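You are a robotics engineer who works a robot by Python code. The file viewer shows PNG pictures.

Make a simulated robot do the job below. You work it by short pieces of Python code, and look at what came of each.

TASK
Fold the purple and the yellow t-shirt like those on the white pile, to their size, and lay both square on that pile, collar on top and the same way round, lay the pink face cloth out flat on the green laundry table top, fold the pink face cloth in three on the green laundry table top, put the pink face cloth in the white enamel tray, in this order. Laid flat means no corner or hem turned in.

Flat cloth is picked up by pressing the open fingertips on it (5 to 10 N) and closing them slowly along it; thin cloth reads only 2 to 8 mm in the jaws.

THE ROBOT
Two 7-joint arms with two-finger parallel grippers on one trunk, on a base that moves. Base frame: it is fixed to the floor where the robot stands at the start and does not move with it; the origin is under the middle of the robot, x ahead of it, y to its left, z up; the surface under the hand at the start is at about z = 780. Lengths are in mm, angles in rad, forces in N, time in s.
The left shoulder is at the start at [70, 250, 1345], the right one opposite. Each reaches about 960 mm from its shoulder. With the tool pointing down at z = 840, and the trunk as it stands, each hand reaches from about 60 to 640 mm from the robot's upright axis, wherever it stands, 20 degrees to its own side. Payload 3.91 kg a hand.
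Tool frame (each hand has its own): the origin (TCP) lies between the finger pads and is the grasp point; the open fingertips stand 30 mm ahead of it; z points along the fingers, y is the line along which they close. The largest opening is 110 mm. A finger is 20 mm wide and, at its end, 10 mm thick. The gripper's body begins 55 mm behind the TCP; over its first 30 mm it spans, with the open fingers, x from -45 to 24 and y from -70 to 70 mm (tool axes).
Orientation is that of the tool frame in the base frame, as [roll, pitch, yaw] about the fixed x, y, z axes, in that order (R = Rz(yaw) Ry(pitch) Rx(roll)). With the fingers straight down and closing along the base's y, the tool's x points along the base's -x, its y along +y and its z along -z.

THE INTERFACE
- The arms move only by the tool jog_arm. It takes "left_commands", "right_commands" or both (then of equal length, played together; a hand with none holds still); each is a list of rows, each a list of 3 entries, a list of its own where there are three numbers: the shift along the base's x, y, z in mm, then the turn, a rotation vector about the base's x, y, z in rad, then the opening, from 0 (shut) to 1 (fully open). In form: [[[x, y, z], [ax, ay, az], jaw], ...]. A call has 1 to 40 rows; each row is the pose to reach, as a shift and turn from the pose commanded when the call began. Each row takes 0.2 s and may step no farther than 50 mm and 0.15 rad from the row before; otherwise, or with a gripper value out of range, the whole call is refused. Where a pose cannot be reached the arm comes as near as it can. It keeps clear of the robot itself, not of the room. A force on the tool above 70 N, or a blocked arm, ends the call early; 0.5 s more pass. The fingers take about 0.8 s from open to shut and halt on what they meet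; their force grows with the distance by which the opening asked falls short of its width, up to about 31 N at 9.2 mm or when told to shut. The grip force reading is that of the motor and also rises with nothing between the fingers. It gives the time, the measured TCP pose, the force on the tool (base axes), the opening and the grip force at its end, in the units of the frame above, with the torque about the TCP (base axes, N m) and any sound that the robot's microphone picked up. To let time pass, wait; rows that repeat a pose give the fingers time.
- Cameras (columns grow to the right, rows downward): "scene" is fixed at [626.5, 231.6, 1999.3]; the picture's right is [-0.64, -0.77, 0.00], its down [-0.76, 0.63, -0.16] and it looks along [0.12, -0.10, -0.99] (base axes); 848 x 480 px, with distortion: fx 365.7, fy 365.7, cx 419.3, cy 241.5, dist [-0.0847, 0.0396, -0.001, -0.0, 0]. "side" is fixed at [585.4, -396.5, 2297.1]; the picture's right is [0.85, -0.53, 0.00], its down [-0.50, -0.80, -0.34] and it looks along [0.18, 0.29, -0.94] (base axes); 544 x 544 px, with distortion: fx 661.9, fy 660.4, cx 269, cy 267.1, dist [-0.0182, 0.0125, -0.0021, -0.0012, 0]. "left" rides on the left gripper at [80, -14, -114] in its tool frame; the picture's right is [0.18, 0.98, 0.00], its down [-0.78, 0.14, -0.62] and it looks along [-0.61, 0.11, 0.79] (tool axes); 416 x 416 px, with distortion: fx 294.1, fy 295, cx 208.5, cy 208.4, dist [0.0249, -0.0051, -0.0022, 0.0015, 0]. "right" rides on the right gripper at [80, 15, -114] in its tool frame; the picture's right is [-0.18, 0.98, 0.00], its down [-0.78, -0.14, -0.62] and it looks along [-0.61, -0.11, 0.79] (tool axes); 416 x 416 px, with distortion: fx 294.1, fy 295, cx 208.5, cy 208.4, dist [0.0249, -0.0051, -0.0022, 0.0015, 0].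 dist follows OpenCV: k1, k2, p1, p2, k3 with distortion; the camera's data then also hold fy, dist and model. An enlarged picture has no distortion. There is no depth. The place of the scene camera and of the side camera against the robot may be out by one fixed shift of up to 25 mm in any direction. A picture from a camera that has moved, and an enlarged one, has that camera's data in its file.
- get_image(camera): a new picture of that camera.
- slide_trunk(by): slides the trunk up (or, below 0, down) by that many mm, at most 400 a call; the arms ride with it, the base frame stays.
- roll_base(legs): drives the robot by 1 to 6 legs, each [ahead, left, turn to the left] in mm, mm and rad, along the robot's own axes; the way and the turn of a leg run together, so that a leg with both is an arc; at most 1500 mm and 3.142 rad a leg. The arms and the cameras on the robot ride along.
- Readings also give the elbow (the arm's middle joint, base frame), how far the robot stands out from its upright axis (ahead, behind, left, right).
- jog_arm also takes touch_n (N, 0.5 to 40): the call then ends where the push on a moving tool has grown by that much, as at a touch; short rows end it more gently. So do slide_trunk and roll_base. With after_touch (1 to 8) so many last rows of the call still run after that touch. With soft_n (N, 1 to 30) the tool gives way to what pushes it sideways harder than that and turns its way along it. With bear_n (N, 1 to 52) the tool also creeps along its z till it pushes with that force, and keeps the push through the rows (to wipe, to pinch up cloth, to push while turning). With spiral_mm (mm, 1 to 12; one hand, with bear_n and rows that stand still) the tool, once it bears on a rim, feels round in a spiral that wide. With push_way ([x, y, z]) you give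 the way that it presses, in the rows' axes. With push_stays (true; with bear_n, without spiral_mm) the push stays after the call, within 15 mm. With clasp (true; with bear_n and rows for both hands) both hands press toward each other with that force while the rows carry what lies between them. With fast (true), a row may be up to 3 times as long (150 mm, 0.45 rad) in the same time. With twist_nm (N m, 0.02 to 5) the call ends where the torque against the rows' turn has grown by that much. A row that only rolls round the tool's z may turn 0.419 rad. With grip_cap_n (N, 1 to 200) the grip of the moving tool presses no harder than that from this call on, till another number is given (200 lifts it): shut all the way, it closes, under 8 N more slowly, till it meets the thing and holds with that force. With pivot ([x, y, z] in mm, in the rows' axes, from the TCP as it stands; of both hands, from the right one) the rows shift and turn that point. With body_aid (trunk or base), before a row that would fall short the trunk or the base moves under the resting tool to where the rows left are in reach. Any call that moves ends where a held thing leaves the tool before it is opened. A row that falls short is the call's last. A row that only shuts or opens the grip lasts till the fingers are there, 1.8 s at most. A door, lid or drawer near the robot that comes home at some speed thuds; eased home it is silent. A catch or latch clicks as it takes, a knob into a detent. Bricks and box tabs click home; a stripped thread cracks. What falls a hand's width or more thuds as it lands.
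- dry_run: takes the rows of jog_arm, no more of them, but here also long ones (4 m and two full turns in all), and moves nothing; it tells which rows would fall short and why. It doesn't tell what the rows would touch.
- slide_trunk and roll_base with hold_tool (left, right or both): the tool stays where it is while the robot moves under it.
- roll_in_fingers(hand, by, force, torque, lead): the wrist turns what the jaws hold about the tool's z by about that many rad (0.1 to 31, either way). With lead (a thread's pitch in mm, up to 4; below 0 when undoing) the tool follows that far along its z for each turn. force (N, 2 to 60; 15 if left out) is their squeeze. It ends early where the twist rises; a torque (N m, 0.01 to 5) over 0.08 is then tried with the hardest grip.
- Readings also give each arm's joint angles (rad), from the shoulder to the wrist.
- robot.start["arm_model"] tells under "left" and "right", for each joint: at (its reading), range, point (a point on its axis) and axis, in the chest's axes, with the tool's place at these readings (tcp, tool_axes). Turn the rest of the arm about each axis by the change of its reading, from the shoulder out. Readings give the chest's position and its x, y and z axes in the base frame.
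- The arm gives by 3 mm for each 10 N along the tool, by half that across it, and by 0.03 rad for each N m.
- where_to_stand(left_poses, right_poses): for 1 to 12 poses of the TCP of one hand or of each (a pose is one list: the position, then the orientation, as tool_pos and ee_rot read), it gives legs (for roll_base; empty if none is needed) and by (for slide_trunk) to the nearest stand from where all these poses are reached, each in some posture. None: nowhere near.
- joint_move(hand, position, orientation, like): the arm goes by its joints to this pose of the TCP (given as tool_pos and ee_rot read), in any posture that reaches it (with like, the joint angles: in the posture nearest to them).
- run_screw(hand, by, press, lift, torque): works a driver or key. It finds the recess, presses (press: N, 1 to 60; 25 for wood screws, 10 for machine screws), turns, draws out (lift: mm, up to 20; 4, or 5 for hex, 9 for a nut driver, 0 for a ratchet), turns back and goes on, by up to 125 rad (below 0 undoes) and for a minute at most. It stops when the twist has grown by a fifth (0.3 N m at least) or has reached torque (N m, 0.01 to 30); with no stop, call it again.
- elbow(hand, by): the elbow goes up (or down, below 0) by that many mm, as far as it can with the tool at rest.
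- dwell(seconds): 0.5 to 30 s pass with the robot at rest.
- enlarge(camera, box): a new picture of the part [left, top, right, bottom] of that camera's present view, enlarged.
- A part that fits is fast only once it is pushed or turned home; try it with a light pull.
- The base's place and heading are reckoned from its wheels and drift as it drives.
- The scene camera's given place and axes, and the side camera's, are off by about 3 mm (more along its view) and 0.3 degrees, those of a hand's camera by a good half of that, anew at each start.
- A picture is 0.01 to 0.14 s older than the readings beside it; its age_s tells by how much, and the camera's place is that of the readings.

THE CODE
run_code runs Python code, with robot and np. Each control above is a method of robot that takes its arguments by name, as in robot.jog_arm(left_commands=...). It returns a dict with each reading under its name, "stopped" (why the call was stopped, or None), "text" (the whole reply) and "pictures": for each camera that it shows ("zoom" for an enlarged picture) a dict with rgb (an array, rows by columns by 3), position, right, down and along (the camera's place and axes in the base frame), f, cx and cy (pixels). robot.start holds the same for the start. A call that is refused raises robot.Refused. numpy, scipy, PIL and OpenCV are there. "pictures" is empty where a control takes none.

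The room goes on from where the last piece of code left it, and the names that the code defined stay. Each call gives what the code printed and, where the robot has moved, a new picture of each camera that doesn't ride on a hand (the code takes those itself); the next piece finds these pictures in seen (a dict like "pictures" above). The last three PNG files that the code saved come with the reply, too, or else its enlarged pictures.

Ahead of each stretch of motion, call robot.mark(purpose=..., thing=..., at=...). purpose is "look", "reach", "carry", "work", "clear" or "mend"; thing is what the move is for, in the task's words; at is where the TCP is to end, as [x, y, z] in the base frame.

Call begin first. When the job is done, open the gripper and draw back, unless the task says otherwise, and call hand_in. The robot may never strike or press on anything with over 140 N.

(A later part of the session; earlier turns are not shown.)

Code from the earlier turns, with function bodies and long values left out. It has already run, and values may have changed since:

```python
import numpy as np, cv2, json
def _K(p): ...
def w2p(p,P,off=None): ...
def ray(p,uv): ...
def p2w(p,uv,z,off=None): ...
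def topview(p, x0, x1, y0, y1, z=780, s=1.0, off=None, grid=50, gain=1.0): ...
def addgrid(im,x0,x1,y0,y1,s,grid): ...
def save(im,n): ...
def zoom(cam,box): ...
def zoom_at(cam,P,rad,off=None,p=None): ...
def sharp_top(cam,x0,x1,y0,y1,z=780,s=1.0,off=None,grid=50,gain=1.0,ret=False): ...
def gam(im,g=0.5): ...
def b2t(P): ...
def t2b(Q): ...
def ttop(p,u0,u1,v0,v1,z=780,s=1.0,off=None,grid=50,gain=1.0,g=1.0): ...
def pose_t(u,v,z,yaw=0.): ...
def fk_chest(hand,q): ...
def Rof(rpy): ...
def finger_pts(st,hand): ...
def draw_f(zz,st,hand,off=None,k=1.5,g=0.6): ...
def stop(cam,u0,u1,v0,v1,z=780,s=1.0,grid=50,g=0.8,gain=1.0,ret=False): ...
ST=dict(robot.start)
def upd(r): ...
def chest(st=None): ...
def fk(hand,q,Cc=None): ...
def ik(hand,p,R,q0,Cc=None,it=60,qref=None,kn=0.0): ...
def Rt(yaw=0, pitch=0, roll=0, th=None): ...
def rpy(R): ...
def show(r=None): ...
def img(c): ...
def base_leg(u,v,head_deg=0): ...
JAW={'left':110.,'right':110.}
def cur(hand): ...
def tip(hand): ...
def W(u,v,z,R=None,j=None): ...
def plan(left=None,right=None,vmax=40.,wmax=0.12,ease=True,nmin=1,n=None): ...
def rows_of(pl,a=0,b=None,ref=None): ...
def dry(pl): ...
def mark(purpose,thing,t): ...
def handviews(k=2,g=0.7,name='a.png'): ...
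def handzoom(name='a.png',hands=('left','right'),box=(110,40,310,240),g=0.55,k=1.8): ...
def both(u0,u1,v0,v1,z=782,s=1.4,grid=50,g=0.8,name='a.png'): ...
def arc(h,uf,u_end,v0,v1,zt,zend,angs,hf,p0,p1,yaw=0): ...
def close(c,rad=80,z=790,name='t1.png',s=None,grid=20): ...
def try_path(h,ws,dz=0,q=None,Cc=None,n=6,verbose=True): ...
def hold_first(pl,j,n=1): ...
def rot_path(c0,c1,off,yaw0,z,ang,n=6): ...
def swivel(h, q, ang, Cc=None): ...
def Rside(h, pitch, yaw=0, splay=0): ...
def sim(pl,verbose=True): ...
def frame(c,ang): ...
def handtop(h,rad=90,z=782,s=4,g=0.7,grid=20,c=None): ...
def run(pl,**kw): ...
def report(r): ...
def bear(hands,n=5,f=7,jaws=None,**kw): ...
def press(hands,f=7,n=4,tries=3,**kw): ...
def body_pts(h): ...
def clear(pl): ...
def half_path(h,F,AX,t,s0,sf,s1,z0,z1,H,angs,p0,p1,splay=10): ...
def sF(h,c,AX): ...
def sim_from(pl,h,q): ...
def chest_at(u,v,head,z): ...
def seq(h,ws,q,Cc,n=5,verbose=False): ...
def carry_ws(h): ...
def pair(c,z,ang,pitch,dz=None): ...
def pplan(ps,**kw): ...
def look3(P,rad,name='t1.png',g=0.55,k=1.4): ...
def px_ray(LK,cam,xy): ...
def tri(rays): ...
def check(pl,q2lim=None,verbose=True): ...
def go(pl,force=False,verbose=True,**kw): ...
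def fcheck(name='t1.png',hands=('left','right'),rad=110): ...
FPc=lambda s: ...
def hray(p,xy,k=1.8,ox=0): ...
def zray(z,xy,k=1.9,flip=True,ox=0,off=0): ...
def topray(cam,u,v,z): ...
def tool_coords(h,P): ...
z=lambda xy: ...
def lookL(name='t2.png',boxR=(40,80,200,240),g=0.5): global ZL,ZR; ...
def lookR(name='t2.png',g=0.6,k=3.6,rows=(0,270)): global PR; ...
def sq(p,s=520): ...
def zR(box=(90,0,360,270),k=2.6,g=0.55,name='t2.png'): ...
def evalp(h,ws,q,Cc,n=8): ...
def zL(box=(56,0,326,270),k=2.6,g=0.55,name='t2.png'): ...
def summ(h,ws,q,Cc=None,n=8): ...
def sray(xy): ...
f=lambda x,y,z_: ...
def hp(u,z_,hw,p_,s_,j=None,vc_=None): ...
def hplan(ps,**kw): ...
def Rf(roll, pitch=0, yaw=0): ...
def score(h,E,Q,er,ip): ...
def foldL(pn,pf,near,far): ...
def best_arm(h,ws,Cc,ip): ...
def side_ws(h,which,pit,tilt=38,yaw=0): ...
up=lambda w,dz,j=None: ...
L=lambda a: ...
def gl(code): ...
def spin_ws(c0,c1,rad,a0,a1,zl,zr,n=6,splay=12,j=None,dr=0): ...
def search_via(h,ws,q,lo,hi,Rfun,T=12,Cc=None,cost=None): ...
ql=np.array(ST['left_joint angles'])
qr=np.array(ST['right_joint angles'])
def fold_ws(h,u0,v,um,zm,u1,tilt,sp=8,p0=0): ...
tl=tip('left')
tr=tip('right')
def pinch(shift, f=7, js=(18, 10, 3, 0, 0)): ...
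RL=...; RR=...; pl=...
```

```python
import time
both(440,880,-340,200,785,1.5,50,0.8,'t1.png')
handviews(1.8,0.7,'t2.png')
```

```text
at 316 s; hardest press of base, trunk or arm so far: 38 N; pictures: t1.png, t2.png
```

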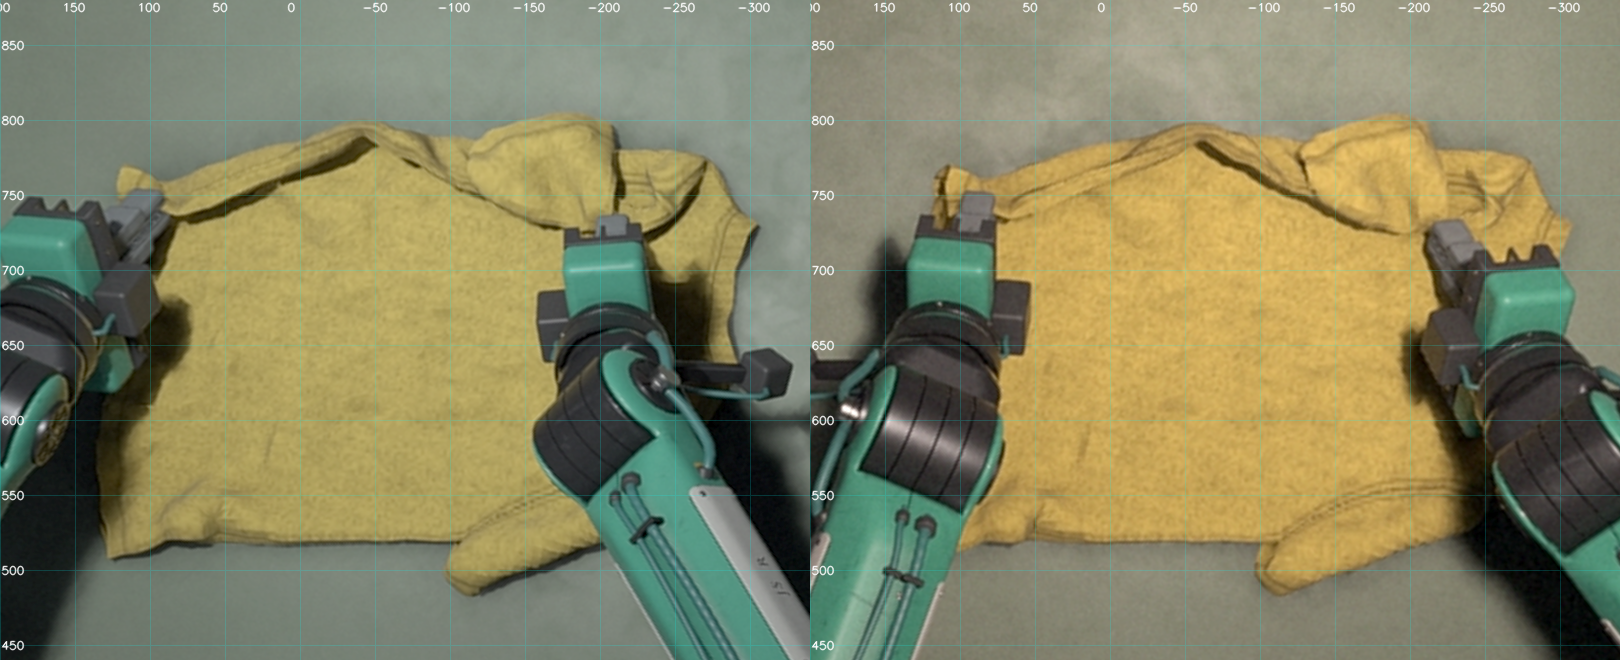

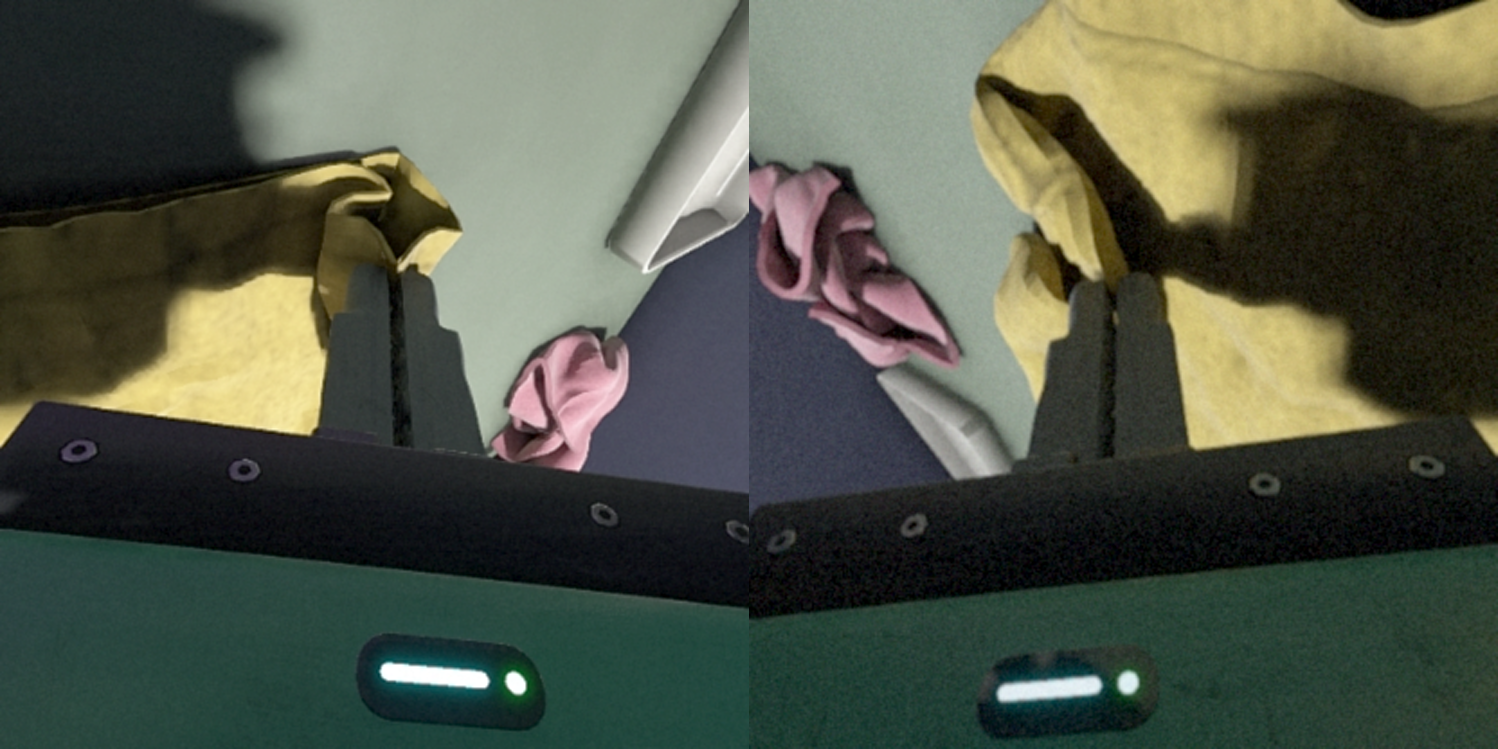

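```python
mark('work','yellow t-shirt',[710,94,810])
pl=plan(left=[W(710,94,810,RL(43))],right=[W(703,-231,809,RR(43))],vmax=8)
go(pl)
both(440,880,-340,200,785,1.5,50,0.8,'t1.png')
handviews(1.8,0.7,'t2.png')
```

```text
sim left n 5 err [0.02 0.  ] elbow v 232.0 236.0 z 1112.0 wrist u< 588.0 v 118.0 124.0 q2min 0.29 q4min 1.46 |q6| 0.48 0.53 qend [-0.18  0.3  -0.38  1.49  0.   -0.48 -1.13]
 sim right n 5 err [0.01 0.  ] elbow v -444.0 -442.0 z 1103.0 wrist u< 572.0 v -262.0 -255.0 q2min 0.2 q4min 1.44 |q6| 0.57 0.61 qend [-0.13  0.2  -0.56  1.46 -0.36 -0.57 -0.76]
  arms min axis distance 341.0
  body left zmin 821.0 u< 734.0 v 54.0 211.0 []
  body right zmin 820.0 u< 719.0 v -348.0 -190.0 []
 dry: every row is in reach
L tip [710.6  93.9 810.5] z [ 0.67 -0.14 -0.73] y [ 0.74 -0.    0.68] w 2.3 F [-0.3 -0.3  0.4] g 30.8 elb [ 240.  236. 1116.] q [-0.17  0.3  -0.38  1.49  0.01 -0.49 -1.12]
R tip [ 703.3 -231.2  808.6] z [ 0.67  0.14 -0.73] y [-0.73  0.   -0.68] w 2.3 F [0.4 0.5 0.6] g 31.0 elb [ 261. -445. 1104.] q [-0.12  0.2  -0.56  1.46 -0.36 -0.57 -0.76]
t 317.7 base [ 221. -123.] 0.3 chest z 1497.0 stopped None
at 318 s; hardest press of base, trunk or arm so far: 38 N; pictures: scene, side, t1.png, t2.png
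```

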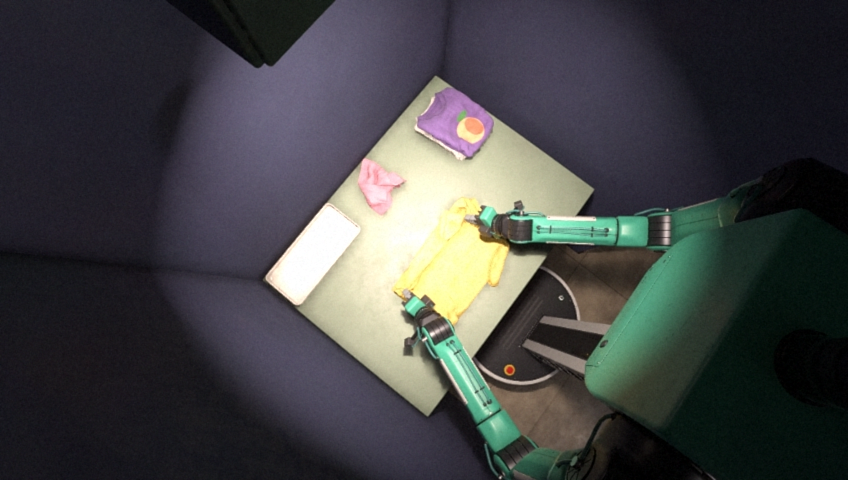

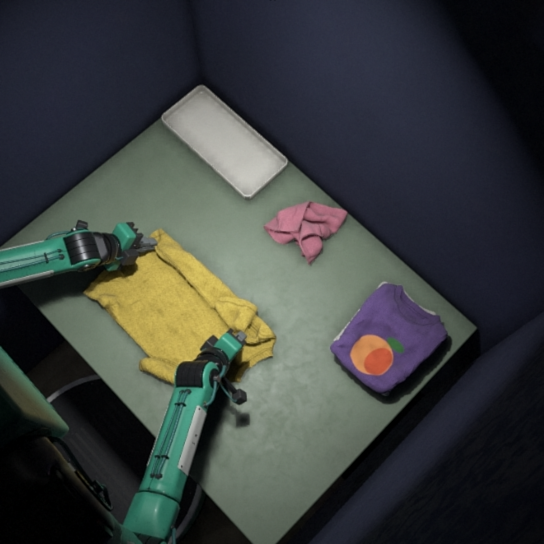

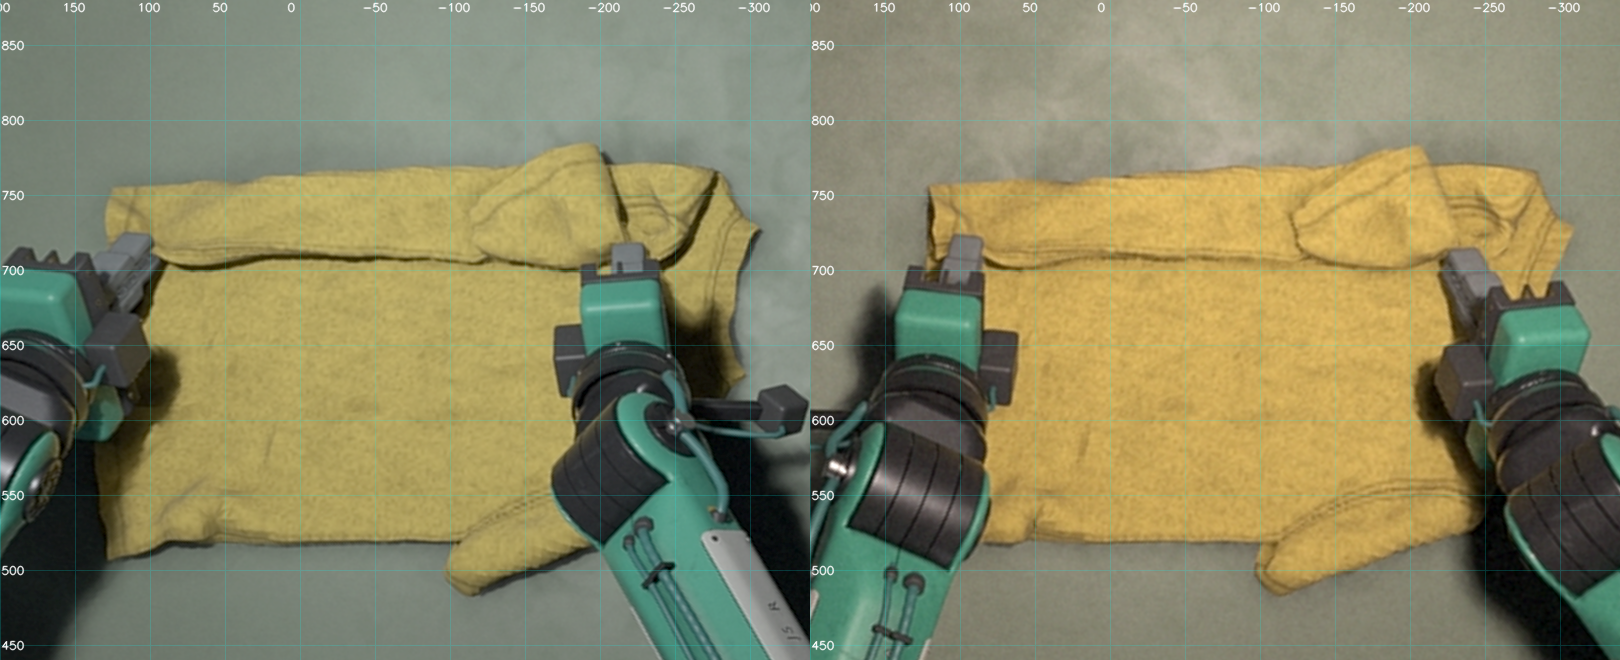

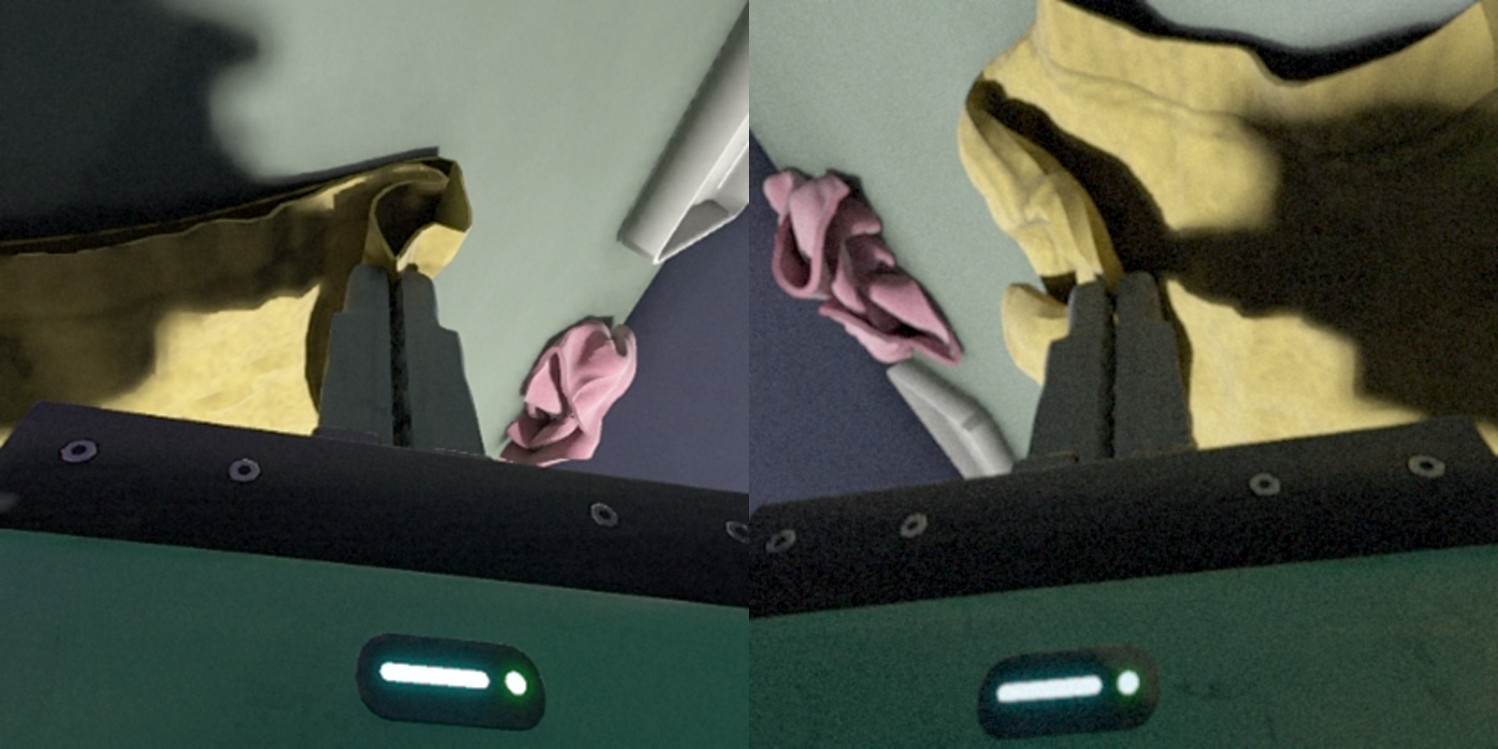

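```python
for pe in (-30,-35,-40):
  for bu in (221,260,300):
    Cc=chest_at(bu,-123,0,1497)
    print('pitch',pe,'base u',bu)
    for h,v in (('left',95),('right',-215)):
        q=np.array(ST[h+'_joint angles'])
        ws=[W(560,v,860,Rside(h,10,0,8)),W(526,v,786,Rside(h,0,0,8)),W(575,v,850,Rside(h,-12,0,8)),W(640,v,810,Rside(h,pe,0,8))]
        summ(h,ws,q,Cc,6)
```

```text
pitch -30 base u 221
l err 0.0 elb v 222.0 299.0 end elb [ 415.  222. 1128.] wr [749. 126. 999.] |q6| 0.62 1.72 q2 0.25 q4max 1.9 [ 0.28  0.25 -0.48  1.1   0.66 -1.72 -1.25]
r err 0.0 elb v -478.0 -391.0 end elb [ 432. -391. 1123.] wr [ 749. -246.  999.] |q6| 0.7 1.7 q2 0.08 q4max 1.84 [ 0.32  0.08 -0.55  1.03  0.59 -1.7  -1.12]
pitch -30 base u 260
l err 0.0 elb v 234.0 303.0 end elb [ 416.  234. 1120.] wr [749. 126. 999.] |q6| 0.62 1.74 q2 0.28 q4max 1.95 [ 0.18  0.28 -0.47  1.23  0.65 -1.74 -1.22]
r err 0.0 elb v -483.0 -402.0 end elb [ 433. -402. 1112.] wr [ 749. -246.  999.] |q6| 0.7 1.72 q2 0.11 q4max 1.9 [ 0.22  0.11 -0.55  1.17  0.57 -1.72 -1.08]
pitch -30 base u 300
l err 0.0 elb v 244.0 306.0 end elb [ 418.  244. 1116.] wr [749. 126. 999.] |q6| 0.62 1.74 q2 0.31 q4max 2.0 [ 0.08  0.31 -0.45  1.35  0.64 -1.74 -1.19]
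r err 0.0 elb v -488.0 -411.0 end elb [ 435. -411. 1105.] wr [ 749. -246.  999.] |q6| 0.7 1.73 q2 0.13 q4max 1.95 [ 0.12  0.13 -0.55  1.29  0.55 -1.73 -1.05]
pitch -35 base u 221
l err 0.0 elb v 212.0 299.0 end elb [ 435.  212. 1133.] wr [765. 126. 988.] |q6| 0.62 1.77 q2 0.23 q4max 1.9 [ 0.33  0.23 -0.49  0.99  0.67 -1.77 -1.27]
r err 0.0 elb v -478.0 -380.0 end elb [ 450. -380. 1131.] wr [ 765. -246.  988.] |q6| 0.7 1.74 q2 0.05 q4max 1.84 [ 0.37  0.05 -0.55  0.92  0.62 -1.74 -1.14]
pitch -35 base u 260
l err 0.0 elb v 225.0 303.0 end elb [ 434.  225. 1123.] wr [765. 126. 988.] |q6| 0.62 1.79 q2 0.26 q4max 1.95 [ 0.23  0.26 -0.47  1.14  0.67 -1.79 -1.23]
r err 0.0 elb v -483.0 -393.0 end elb [ 450. -393. 1116.] wr [ 765. -246.  988.] |q6| 0.7 1.76 q2 0.08 q4max 1.9 [ 0.26  0.08 -0.54  1.08  0.6  -1.76 -1.1 ]
pitch -35 base u 300
l err 0.0 elb v 236.0 306.0 end elb [ 435.  236. 1117.] wr [765. 126. 988.] |q6| 0.62 1.8 q2 0.29 q4max 2.0 [ 0.13  0.29 -0.46  1.27  0.67 -1.8  -1.2 ]
r err 0.0 elb v -488.0 -403.0 end elb [ 451. -403. 1107.] wr [ 765. -246.  988.] |q6| 0.7 1.78 q2 0.11 q4max 1.95 [ 0.16  0.11 -0.54  1.21  0.59 -1.78 -1.07]
pitch -40 base u 221
l err 0.0 elb v 201.0 299.0 end elb [ 456.  201. 1140.] wr [780. 126. 977.] |q6| 0.62 1.81 q2 0.2 q4max 1.9 [ 0.39  0.2  -0.5   0.87  0.69 -1.81 -1.3 ]
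r err 0.0 elb v -478.0 -368.0 end elb [ 471. -368. 1140.] wr [ 780. -246.  977.] |q6| 0.7 1.77 q2 0.02 q4max 1.84 [ 0.43  0.02 -0.54  0.79  0.64 -1.77 -1.17]
pitch -40 base u 260
l err 0.0 elb v 216.0 303.0 end elb [ 453.  216. 1126.] wr [780. 126. 977.] |q6| 0.62 1.84 q2 0.24 q4max 1.95 [ 0.28  0.24 -0.48  1.04  0.69 -1.84 -1.25]
r err 0.0 elb v -483.0 -383.0 end elb [ 468. -383. 1122.] wr [ 780. -246.  977.] |q6| 0.7 1.8 q2 0.06 q4max 1.9 [ 0.31  0.06 -0.54  0.97  0.63 -1.8  -1.12]
pitch -40 base u 300
l err 0.0 elb v 228.0 306.0 end elb [ 453.  228. 1118.] wr [780. 126. 977.] |q6| 0.62 1.85 q2 0.27 q4max 2.0 [ 0.17  0.27 -0.47  1.18  0.69 -1.85 -1.21]
r err 0.0 elb v -488.0 -394.0 end elb [ 468. -394. 1110.] wr [ 780. -246.  977.] |q6| 0.7 1.82 q2 0.09 q4max 1.95 [ 0.21  0.09 -0.53  1.11  0.62 -1.82 -1.08]
at 318 s; hardest press of base, trunk or arm so far: 38 N; pictures: none, as the robot has not moved
```

```python
print(ST.get('trunk travel'), [k for k in ST.keys()])
for sp,bu,bv in ((0,221,-123),(3,221,-123),(3,221,-150),(8,221,-160),(3,170,-140)):
    Cc=chest_at(bu,bv,0,1497)
    print('splay',sp,'base',bu,bv)
    for h,v in (('left',95),('right',-215)):
        q=np.array(ST[h+'_joint angles']); s_=sp if h=='left' else 8
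        ws=[W(560,v,860,Rside(h,10,0,s_)),W(526,v,786,Rside(h,0,0,s_)),W(575,v,850,Rside(h,-12,0,s_)),W(640,v,810,Rside(h,-35,0,s_))]
        summ(h,ws,q,Cc,6)
```

```text
None ['stopped', 'text', 'time', 'left_tool_pos', 'left_ee_rot', 'left_wrist_force', 'left_torque', 'left_width', 'left_finger_force', 'left_joint angles', 'left_elbow', 'right_tool_pos', 'right_ee_rot', 'right_wrist_force', 'right_torque', 'right_width', 'right_finger_force', 'right_joint angles', 'right_elbow', 'trunk travel left (down, up)', 'robot x, y, heading', 'stands out', 'chest position', 'chest axes', 'pictures', 'arm_model', "left joints allow a turn about the tool's z of", "right joints allow a turn about the tool's z of", 'left_mean force', 'right_mean force', 'the left upper arm leant on something, up to 42 N', 'hardest press of base, trunk or arm so far', 'stops so far', 'stopped in row 25 (right hand)', 'the left upper arm leant on something, up to 29 N', 'the left forearm leant on something, up to 14 N', 'the left forearm leant on something, up to 12 N']
splay 0 base 221 -123
l err 0.0 elb v 181.0 259.0 end elb [ 433.  181. 1127.] wr [766.  95. 990.] |q6| 0.64 1.84 q2 0.15 q4max 1.9 [ 0.32  0.15 -0.41  0.99  0.43 -1.84 -1.31]
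r err 0.0 elb v -478.0 -380.0 end elb [ 450. -380. 1131.] wr [ 765. -246.  988.] |q6| 0.7 1.74 q2 0.05 q4max 1.84 [ 0.37  0.05 -0.55  0.92  0.62 -1.74 -1.14]
splay 3 base 221 -123
l err 0.0 elb v 193.0 274.0 end elb [ 433.  193. 1129.] wr [766. 107. 990.] |q6| 0.63 1.81 q2 0.18 q4max 1.9 [ 0.33  0.18 -0.44  0.99  0.52 -1.81 -1.29]
r err 0.0 elb v -478.0 -380.0 end elb [ 450. -380. 1131.] wr [ 765. -246.  988.] |q6| 0.7 1.74 q2 0.05 q4max 1.84 [ 0.37  0.05 -0.55  0.92  0.62 -1.74 -1.14]
splay 3 base 221 -150
l err 0.0 elb v 187.0 271.0 end elb [ 434.  187. 1133.] wr [766. 107. 990.] |q6| 0.63 1.8 q2 0.23 q4max 1.9 [ 0.33  0.23 -0.47  1.    0.57 -1.8  -1.31]
r err 0.0 elb v -487.0 -384.0 end elb [ 453. -384. 1132.] wr [ 765. -246.  988.] |q6| 0.71 1.73 q2 -0.01 q4max 1.82 [ 0.38 -0.01 -0.52  0.89  0.57 -1.73 -1.13]
splay 8 base 221 -160
l err 0.0 elb v 203.0 294.0 end elb [ 436.  203. 1141.] wr [765. 126. 988.] |q6| 0.62 1.75 q2 0.3 q4max 1.89 [ 0.34  0.3  -0.52  0.99  0.74 -1.75 -1.3 ]
r err 0.0 elb v -493.0 -386.0 end elb [ 454. -386. 1133.] wr [ 765. -246.  988.] |q6| 0.71 1.73 q2 -0.03 q4max 1.81 [ 0.38 -0.03 -0.51  0.87  0.55 -1.73 -1.13]
splay 3 base 170 -140
l err 0.0 elb v 168.0 266.0 end elb [ 440.  168. 1156.] wr [766. 107. 990.] |q6| 0.63 1.76 q2 0.16 q4max 1.81 [ 0.49  0.16 -0.48  0.75  0.55 -1.75 -1.37]
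r err 0.0 elb v -478.0 -360.0 end elb [ 460. -360. 1164.] wr [ 765. -246.  988.] |q6| 0.71 1.68 q2 -0.04 q4max 1.74 [ 0.54 -0.04 -0.53  0.62  0.6  -1.66 -1.22]
at 318 s; hardest press of base, trunk or arm so far: 38 N; pictures: none, as the robot has not moved
```

```python
mark('work','yellow t-shirt',[702,95,807])
pl=plan(left=[W(702,95,807,RL(44))],right=[W(693,-232,804,RR(44))],vmax=6,ease=False)
go(pl,verbose=False)
mark('clear','yellow t-shirt',[560,95,860])
pl=plan(left=[W(684,97,818,RL(44),20),W(640,97,850,Rside('left',32,0,6),26),W(545,95,862,Rside('left',4,0,3),26)],
        right=[W(675,-232,816,RR(44),20),W(632,-228,850,Rside('right',32,0,8),26),W(545,-215,862,Rside('right',4,0,8),26)],vmax=28,wmax=0.1)
hold_first(pl,20,1)
go(pl)
both(440,880,-340,200,785,1.5,50,0.8,'t1.png')
handviews(1.8,0.7,'t2.png')
```

```text
dry: every row is in reach
L tip [701.7  94.8 806.2] z [ 0.69 -0.14 -0.71] y [ 0.72 -0.01  0.7 ] w 2.3 F [-0.5  0.2  0.2] g 31.0 elb [ 229.  234. 1117.] q [-0.2   0.3  -0.37  1.48 -0.02 -0.43 -1.12]
R tip [ 693.5 -231.1  804. ] z [ 0.69  0.13 -0.71] y [-0.72  0.   -0.7 ] w 2.3 F [0.2 0.3 0.4] g 31.0 elb [ 248. -438. 1104.] q [-0.16  0.18 -0.54  1.46 -0.42 -0.54 -0.73]
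t 318.7 base [ 221. -123.] 0.3 chest z 1497.0 stopped None
 sim left n 11 err [0.01 0.  ] elbow v 235.0 271.0 z 1116.0 wrist u< 547.0 v 106.0 127.0 q2min 0.3 q4min 1.48 |q6| 0.43 1.4 qend [-0.28  0.39 -0.4   1.9   0.25 -1.4  -1.1 ]
 sim right n 11 err [0.01 0.  ] elbow v -483.0 -438.0 z 1104.0 wrist u< 539.0 v -263.0 -246.0 q2min 0.18 q4min 1.46 |q6| 0.54 1.4 qend [-0.18  0.28 -0.62  1.85  0.18 -1.4  -0.91]
  arms min axis distance 330.0
  body left zmin 815.0 u< 696.0 v 49.0 214.0 []
  body right zmin 814.0 u< 687.0 v -349.0 -182.0 []
 dry: every row is in reach
L tip [545.1  95.3 863.1] z [ 0.07 -0.05 -1.  ] y [ 1.   -0.    0.07] w 26.2 F [-0.4  0.1  0.4] g 0.1 elb [ 198.  266. 1133.] q [-0.29  0.38 -0.38  1.9   0.24 -1.4  -1.12]
R tip [ 544.9 -215.7  862.4] z [ 0.07  0.14 -0.99] y [-1.   -0.   -0.08] w 26.2 F [0.2 0.3 0.1] g 0.1 elb [ 236. -473. 1113.] q [-0.19  0.27 -0.62  1.85  0.17 -1.39 -0.92]
t 321.6 base [ 221. -123.] 0.3 chest z 1497.0 stopped None
at 322 s; hardest press of base, trunk or arm so far: 38 N; pictures: scene, side, t1.png, t2.png
```

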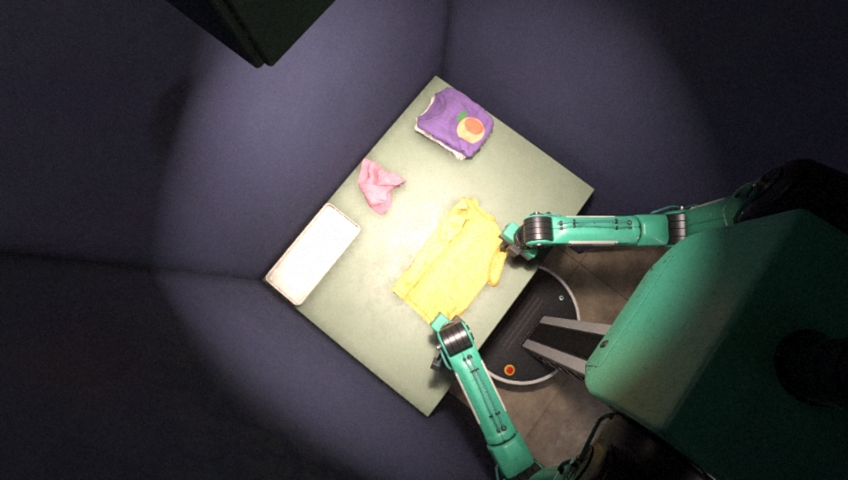

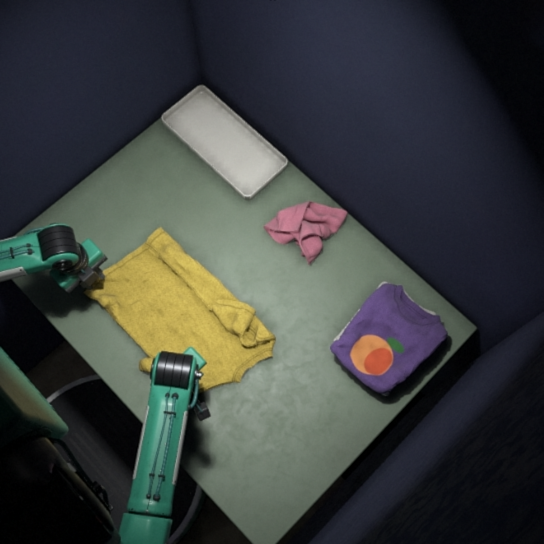

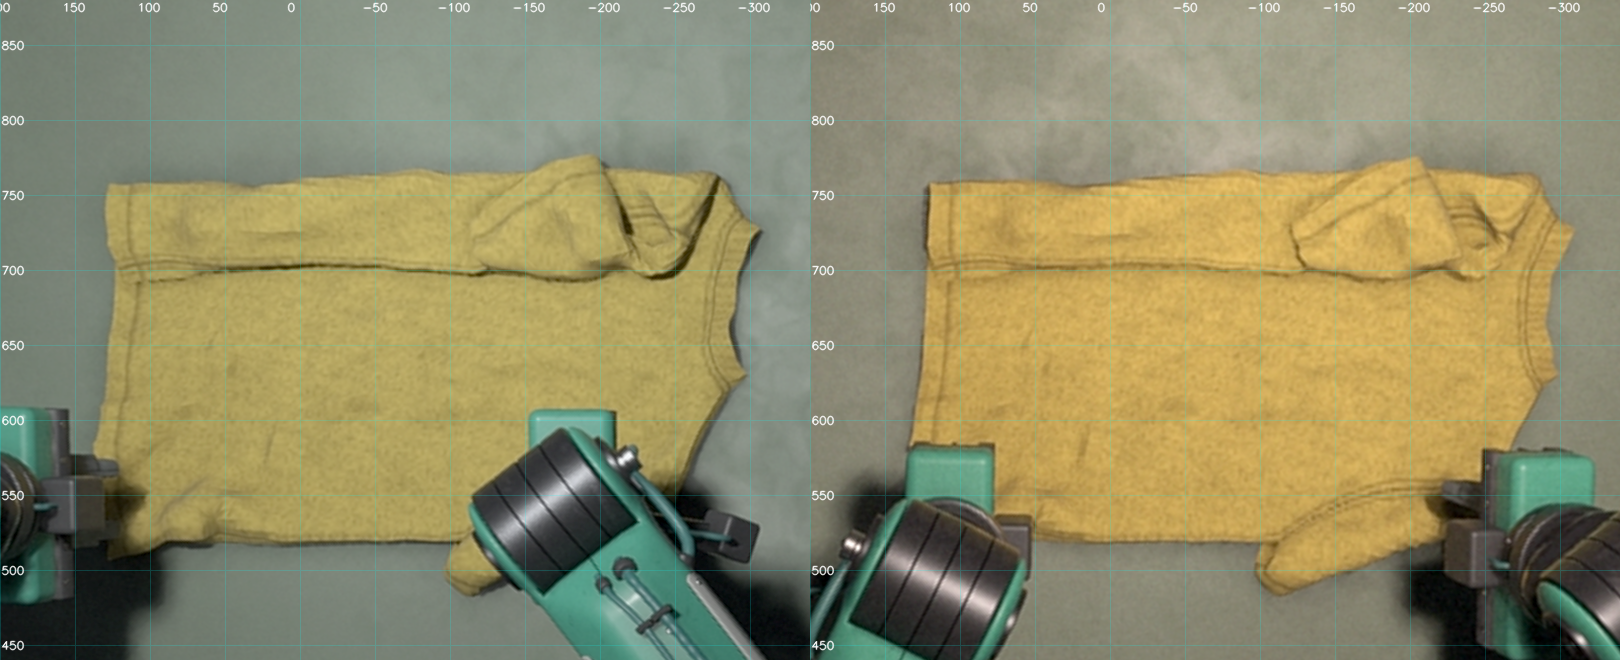

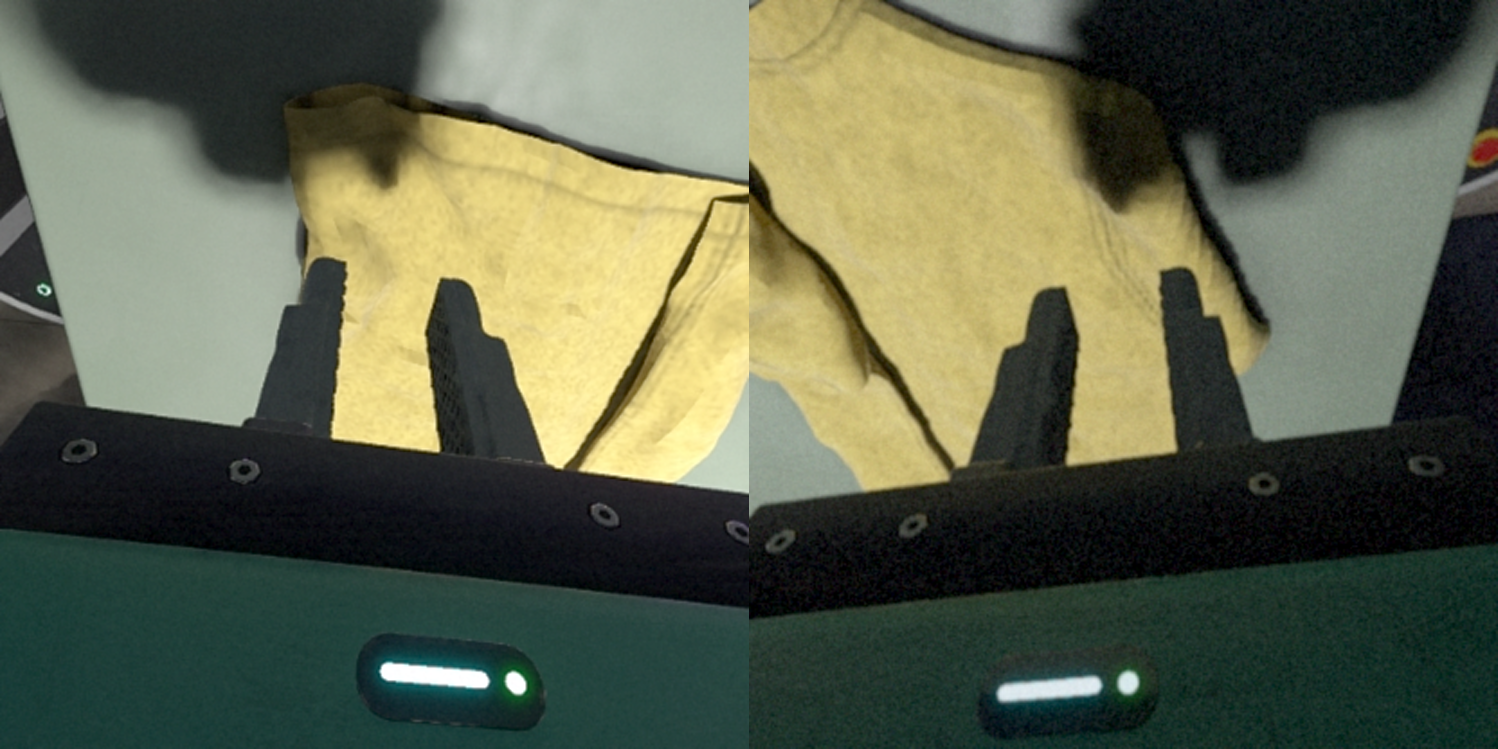

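```python
save(np.hstack([handtop('left',90,784,4,0.6,20,c=[560,80]),handtop('right',90,786,4,0.6,20,c=[560,-190])]),'t1.png')
both(460,660,-300,-80,786,3.2,20,0.7,'t2.png')
```

```text
at 322 s; hardest press of base, trunk or arm so far: 38 N; pictures: t1.png, t2.png
```

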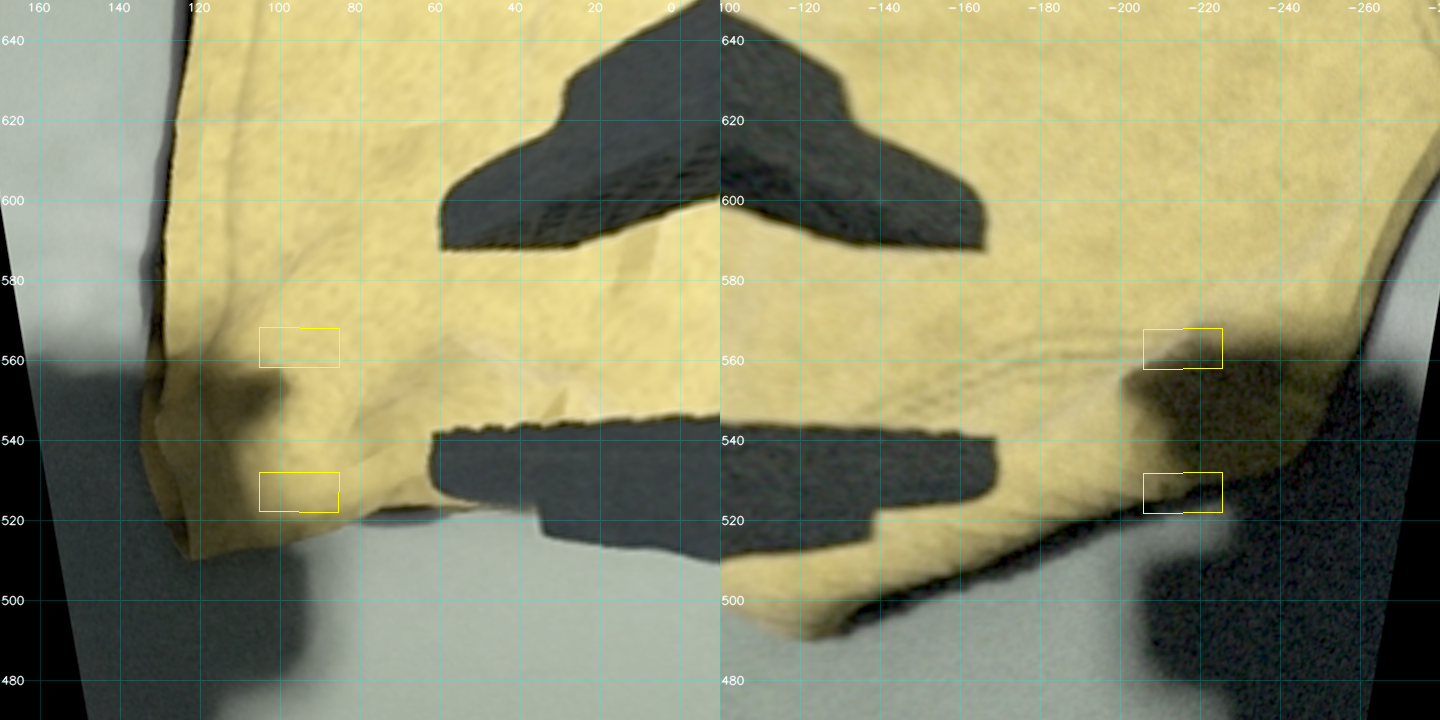

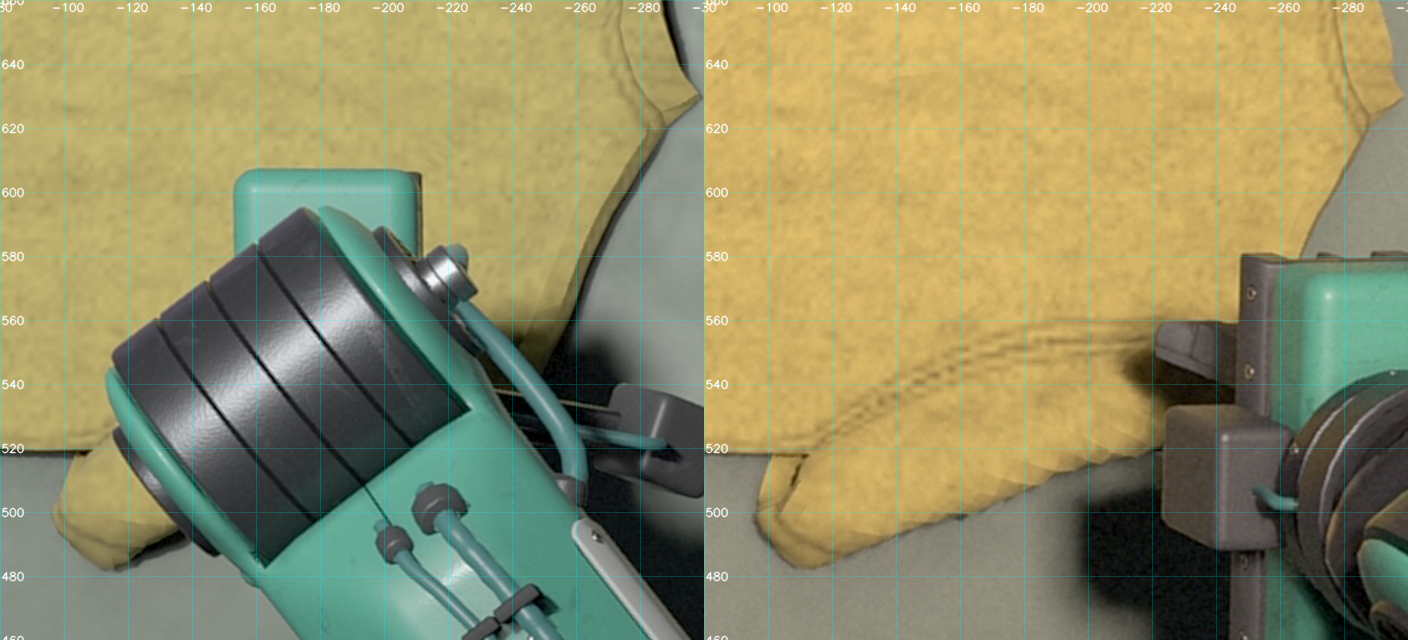

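```python
mark('reach','yellow t-shirt',[531,101,788])
pl=plan(left=[W(532,101,815,Rside('left',0,0,3)),W(531,101,790,Rside('left',0,0,3))],
        right=[W(537,-201,815,Rside('right',0,0,6)),W(536,-200,787,Rside('right',0,0,6))],vmax=20)
r=go(pl,verbose=False)
if r is not None:
    press(['left','right'],7); show()
    pinch({'left':(11,0),'right':(11,0)}); show()
handzoom('t1.png')
both(440,880,-340,200,785,1.5,50,0.8,'t2.png')
```

```text
dry: every row is in reach
L tip [530.9 100.5 789.1] z [ 0.   -0.05 -1.  ] y [1. 0. 0.] w 26.2 F [0.1 0.1 0. ] g 0.1 elb [ 208.  255. 1127.] q [-0.26  0.35 -0.41  1.68  0.26 -1.28 -1.15]
R tip [ 535.6 -200.2  786.5] z [-0.    0.1  -0.99] y [-1. -0.  0.] w 26.2 F [-0.2  0.6  0.4] g 0.1 elb [ 251. -441. 1105.] q [-0.14  0.2  -0.64  1.59  0.16 -1.29 -0.93]
t 323.1 base [ 221. -123.] 0.3 chest z 1497.2 stopped None
L tip [531.4 100.6 784.8] z [ 0.01 -0.05 -1.  ] y [1.   0.   0.01] w 26.2 F [-0.7  0.   6.9] g 0.0 elb [ 210.  255. 1127.] q [-0.25  0.35 -0.42  1.66  0.26 -1.26 -1.15]
R tip [ 535.9 -200.2  782.5] z [ 0.    0.1  -0.99] y [-1. -0. -0.] w 26.0 F [-0.9 -0.4  7.9] g 0.2 elb [ 252. -440. 1105.] q [-0.14  0.19 -0.64  1.57  0.15 -1.28 -0.93]
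t 324.2 base [ 221. -123.] 0.3 chest z 1497.5 stopped None
L tip [542.1 100.6 785.1] z [ 0.   -0.05 -1.  ] y [1. 0. 0.] w 1.8 F [-1.8 -0.2  6.8] g 30.6 elb [ 221.  252. 1124.] q [-0.22  0.35 -0.42  1.64  0.27 -1.28 -1.16]
R tip [ 546.8 -199.6  782.8] z [-0.    0.11 -0.99] y [-1.  0.  0.] w 2.1 F [-1.   1.   6.2] g 31.4 elb [ 262. -439. 1103.] q [-0.12  0.19 -0.64  1.55  0.17 -1.28 -0.94]
t 326.1 base [ 221. -123.] 0.3 chest z 1497.4 stopped None
at 326 s; hardest press of base, trunk or arm so far: 38 N; pictures: scene, side, t1.png, t2.png
```

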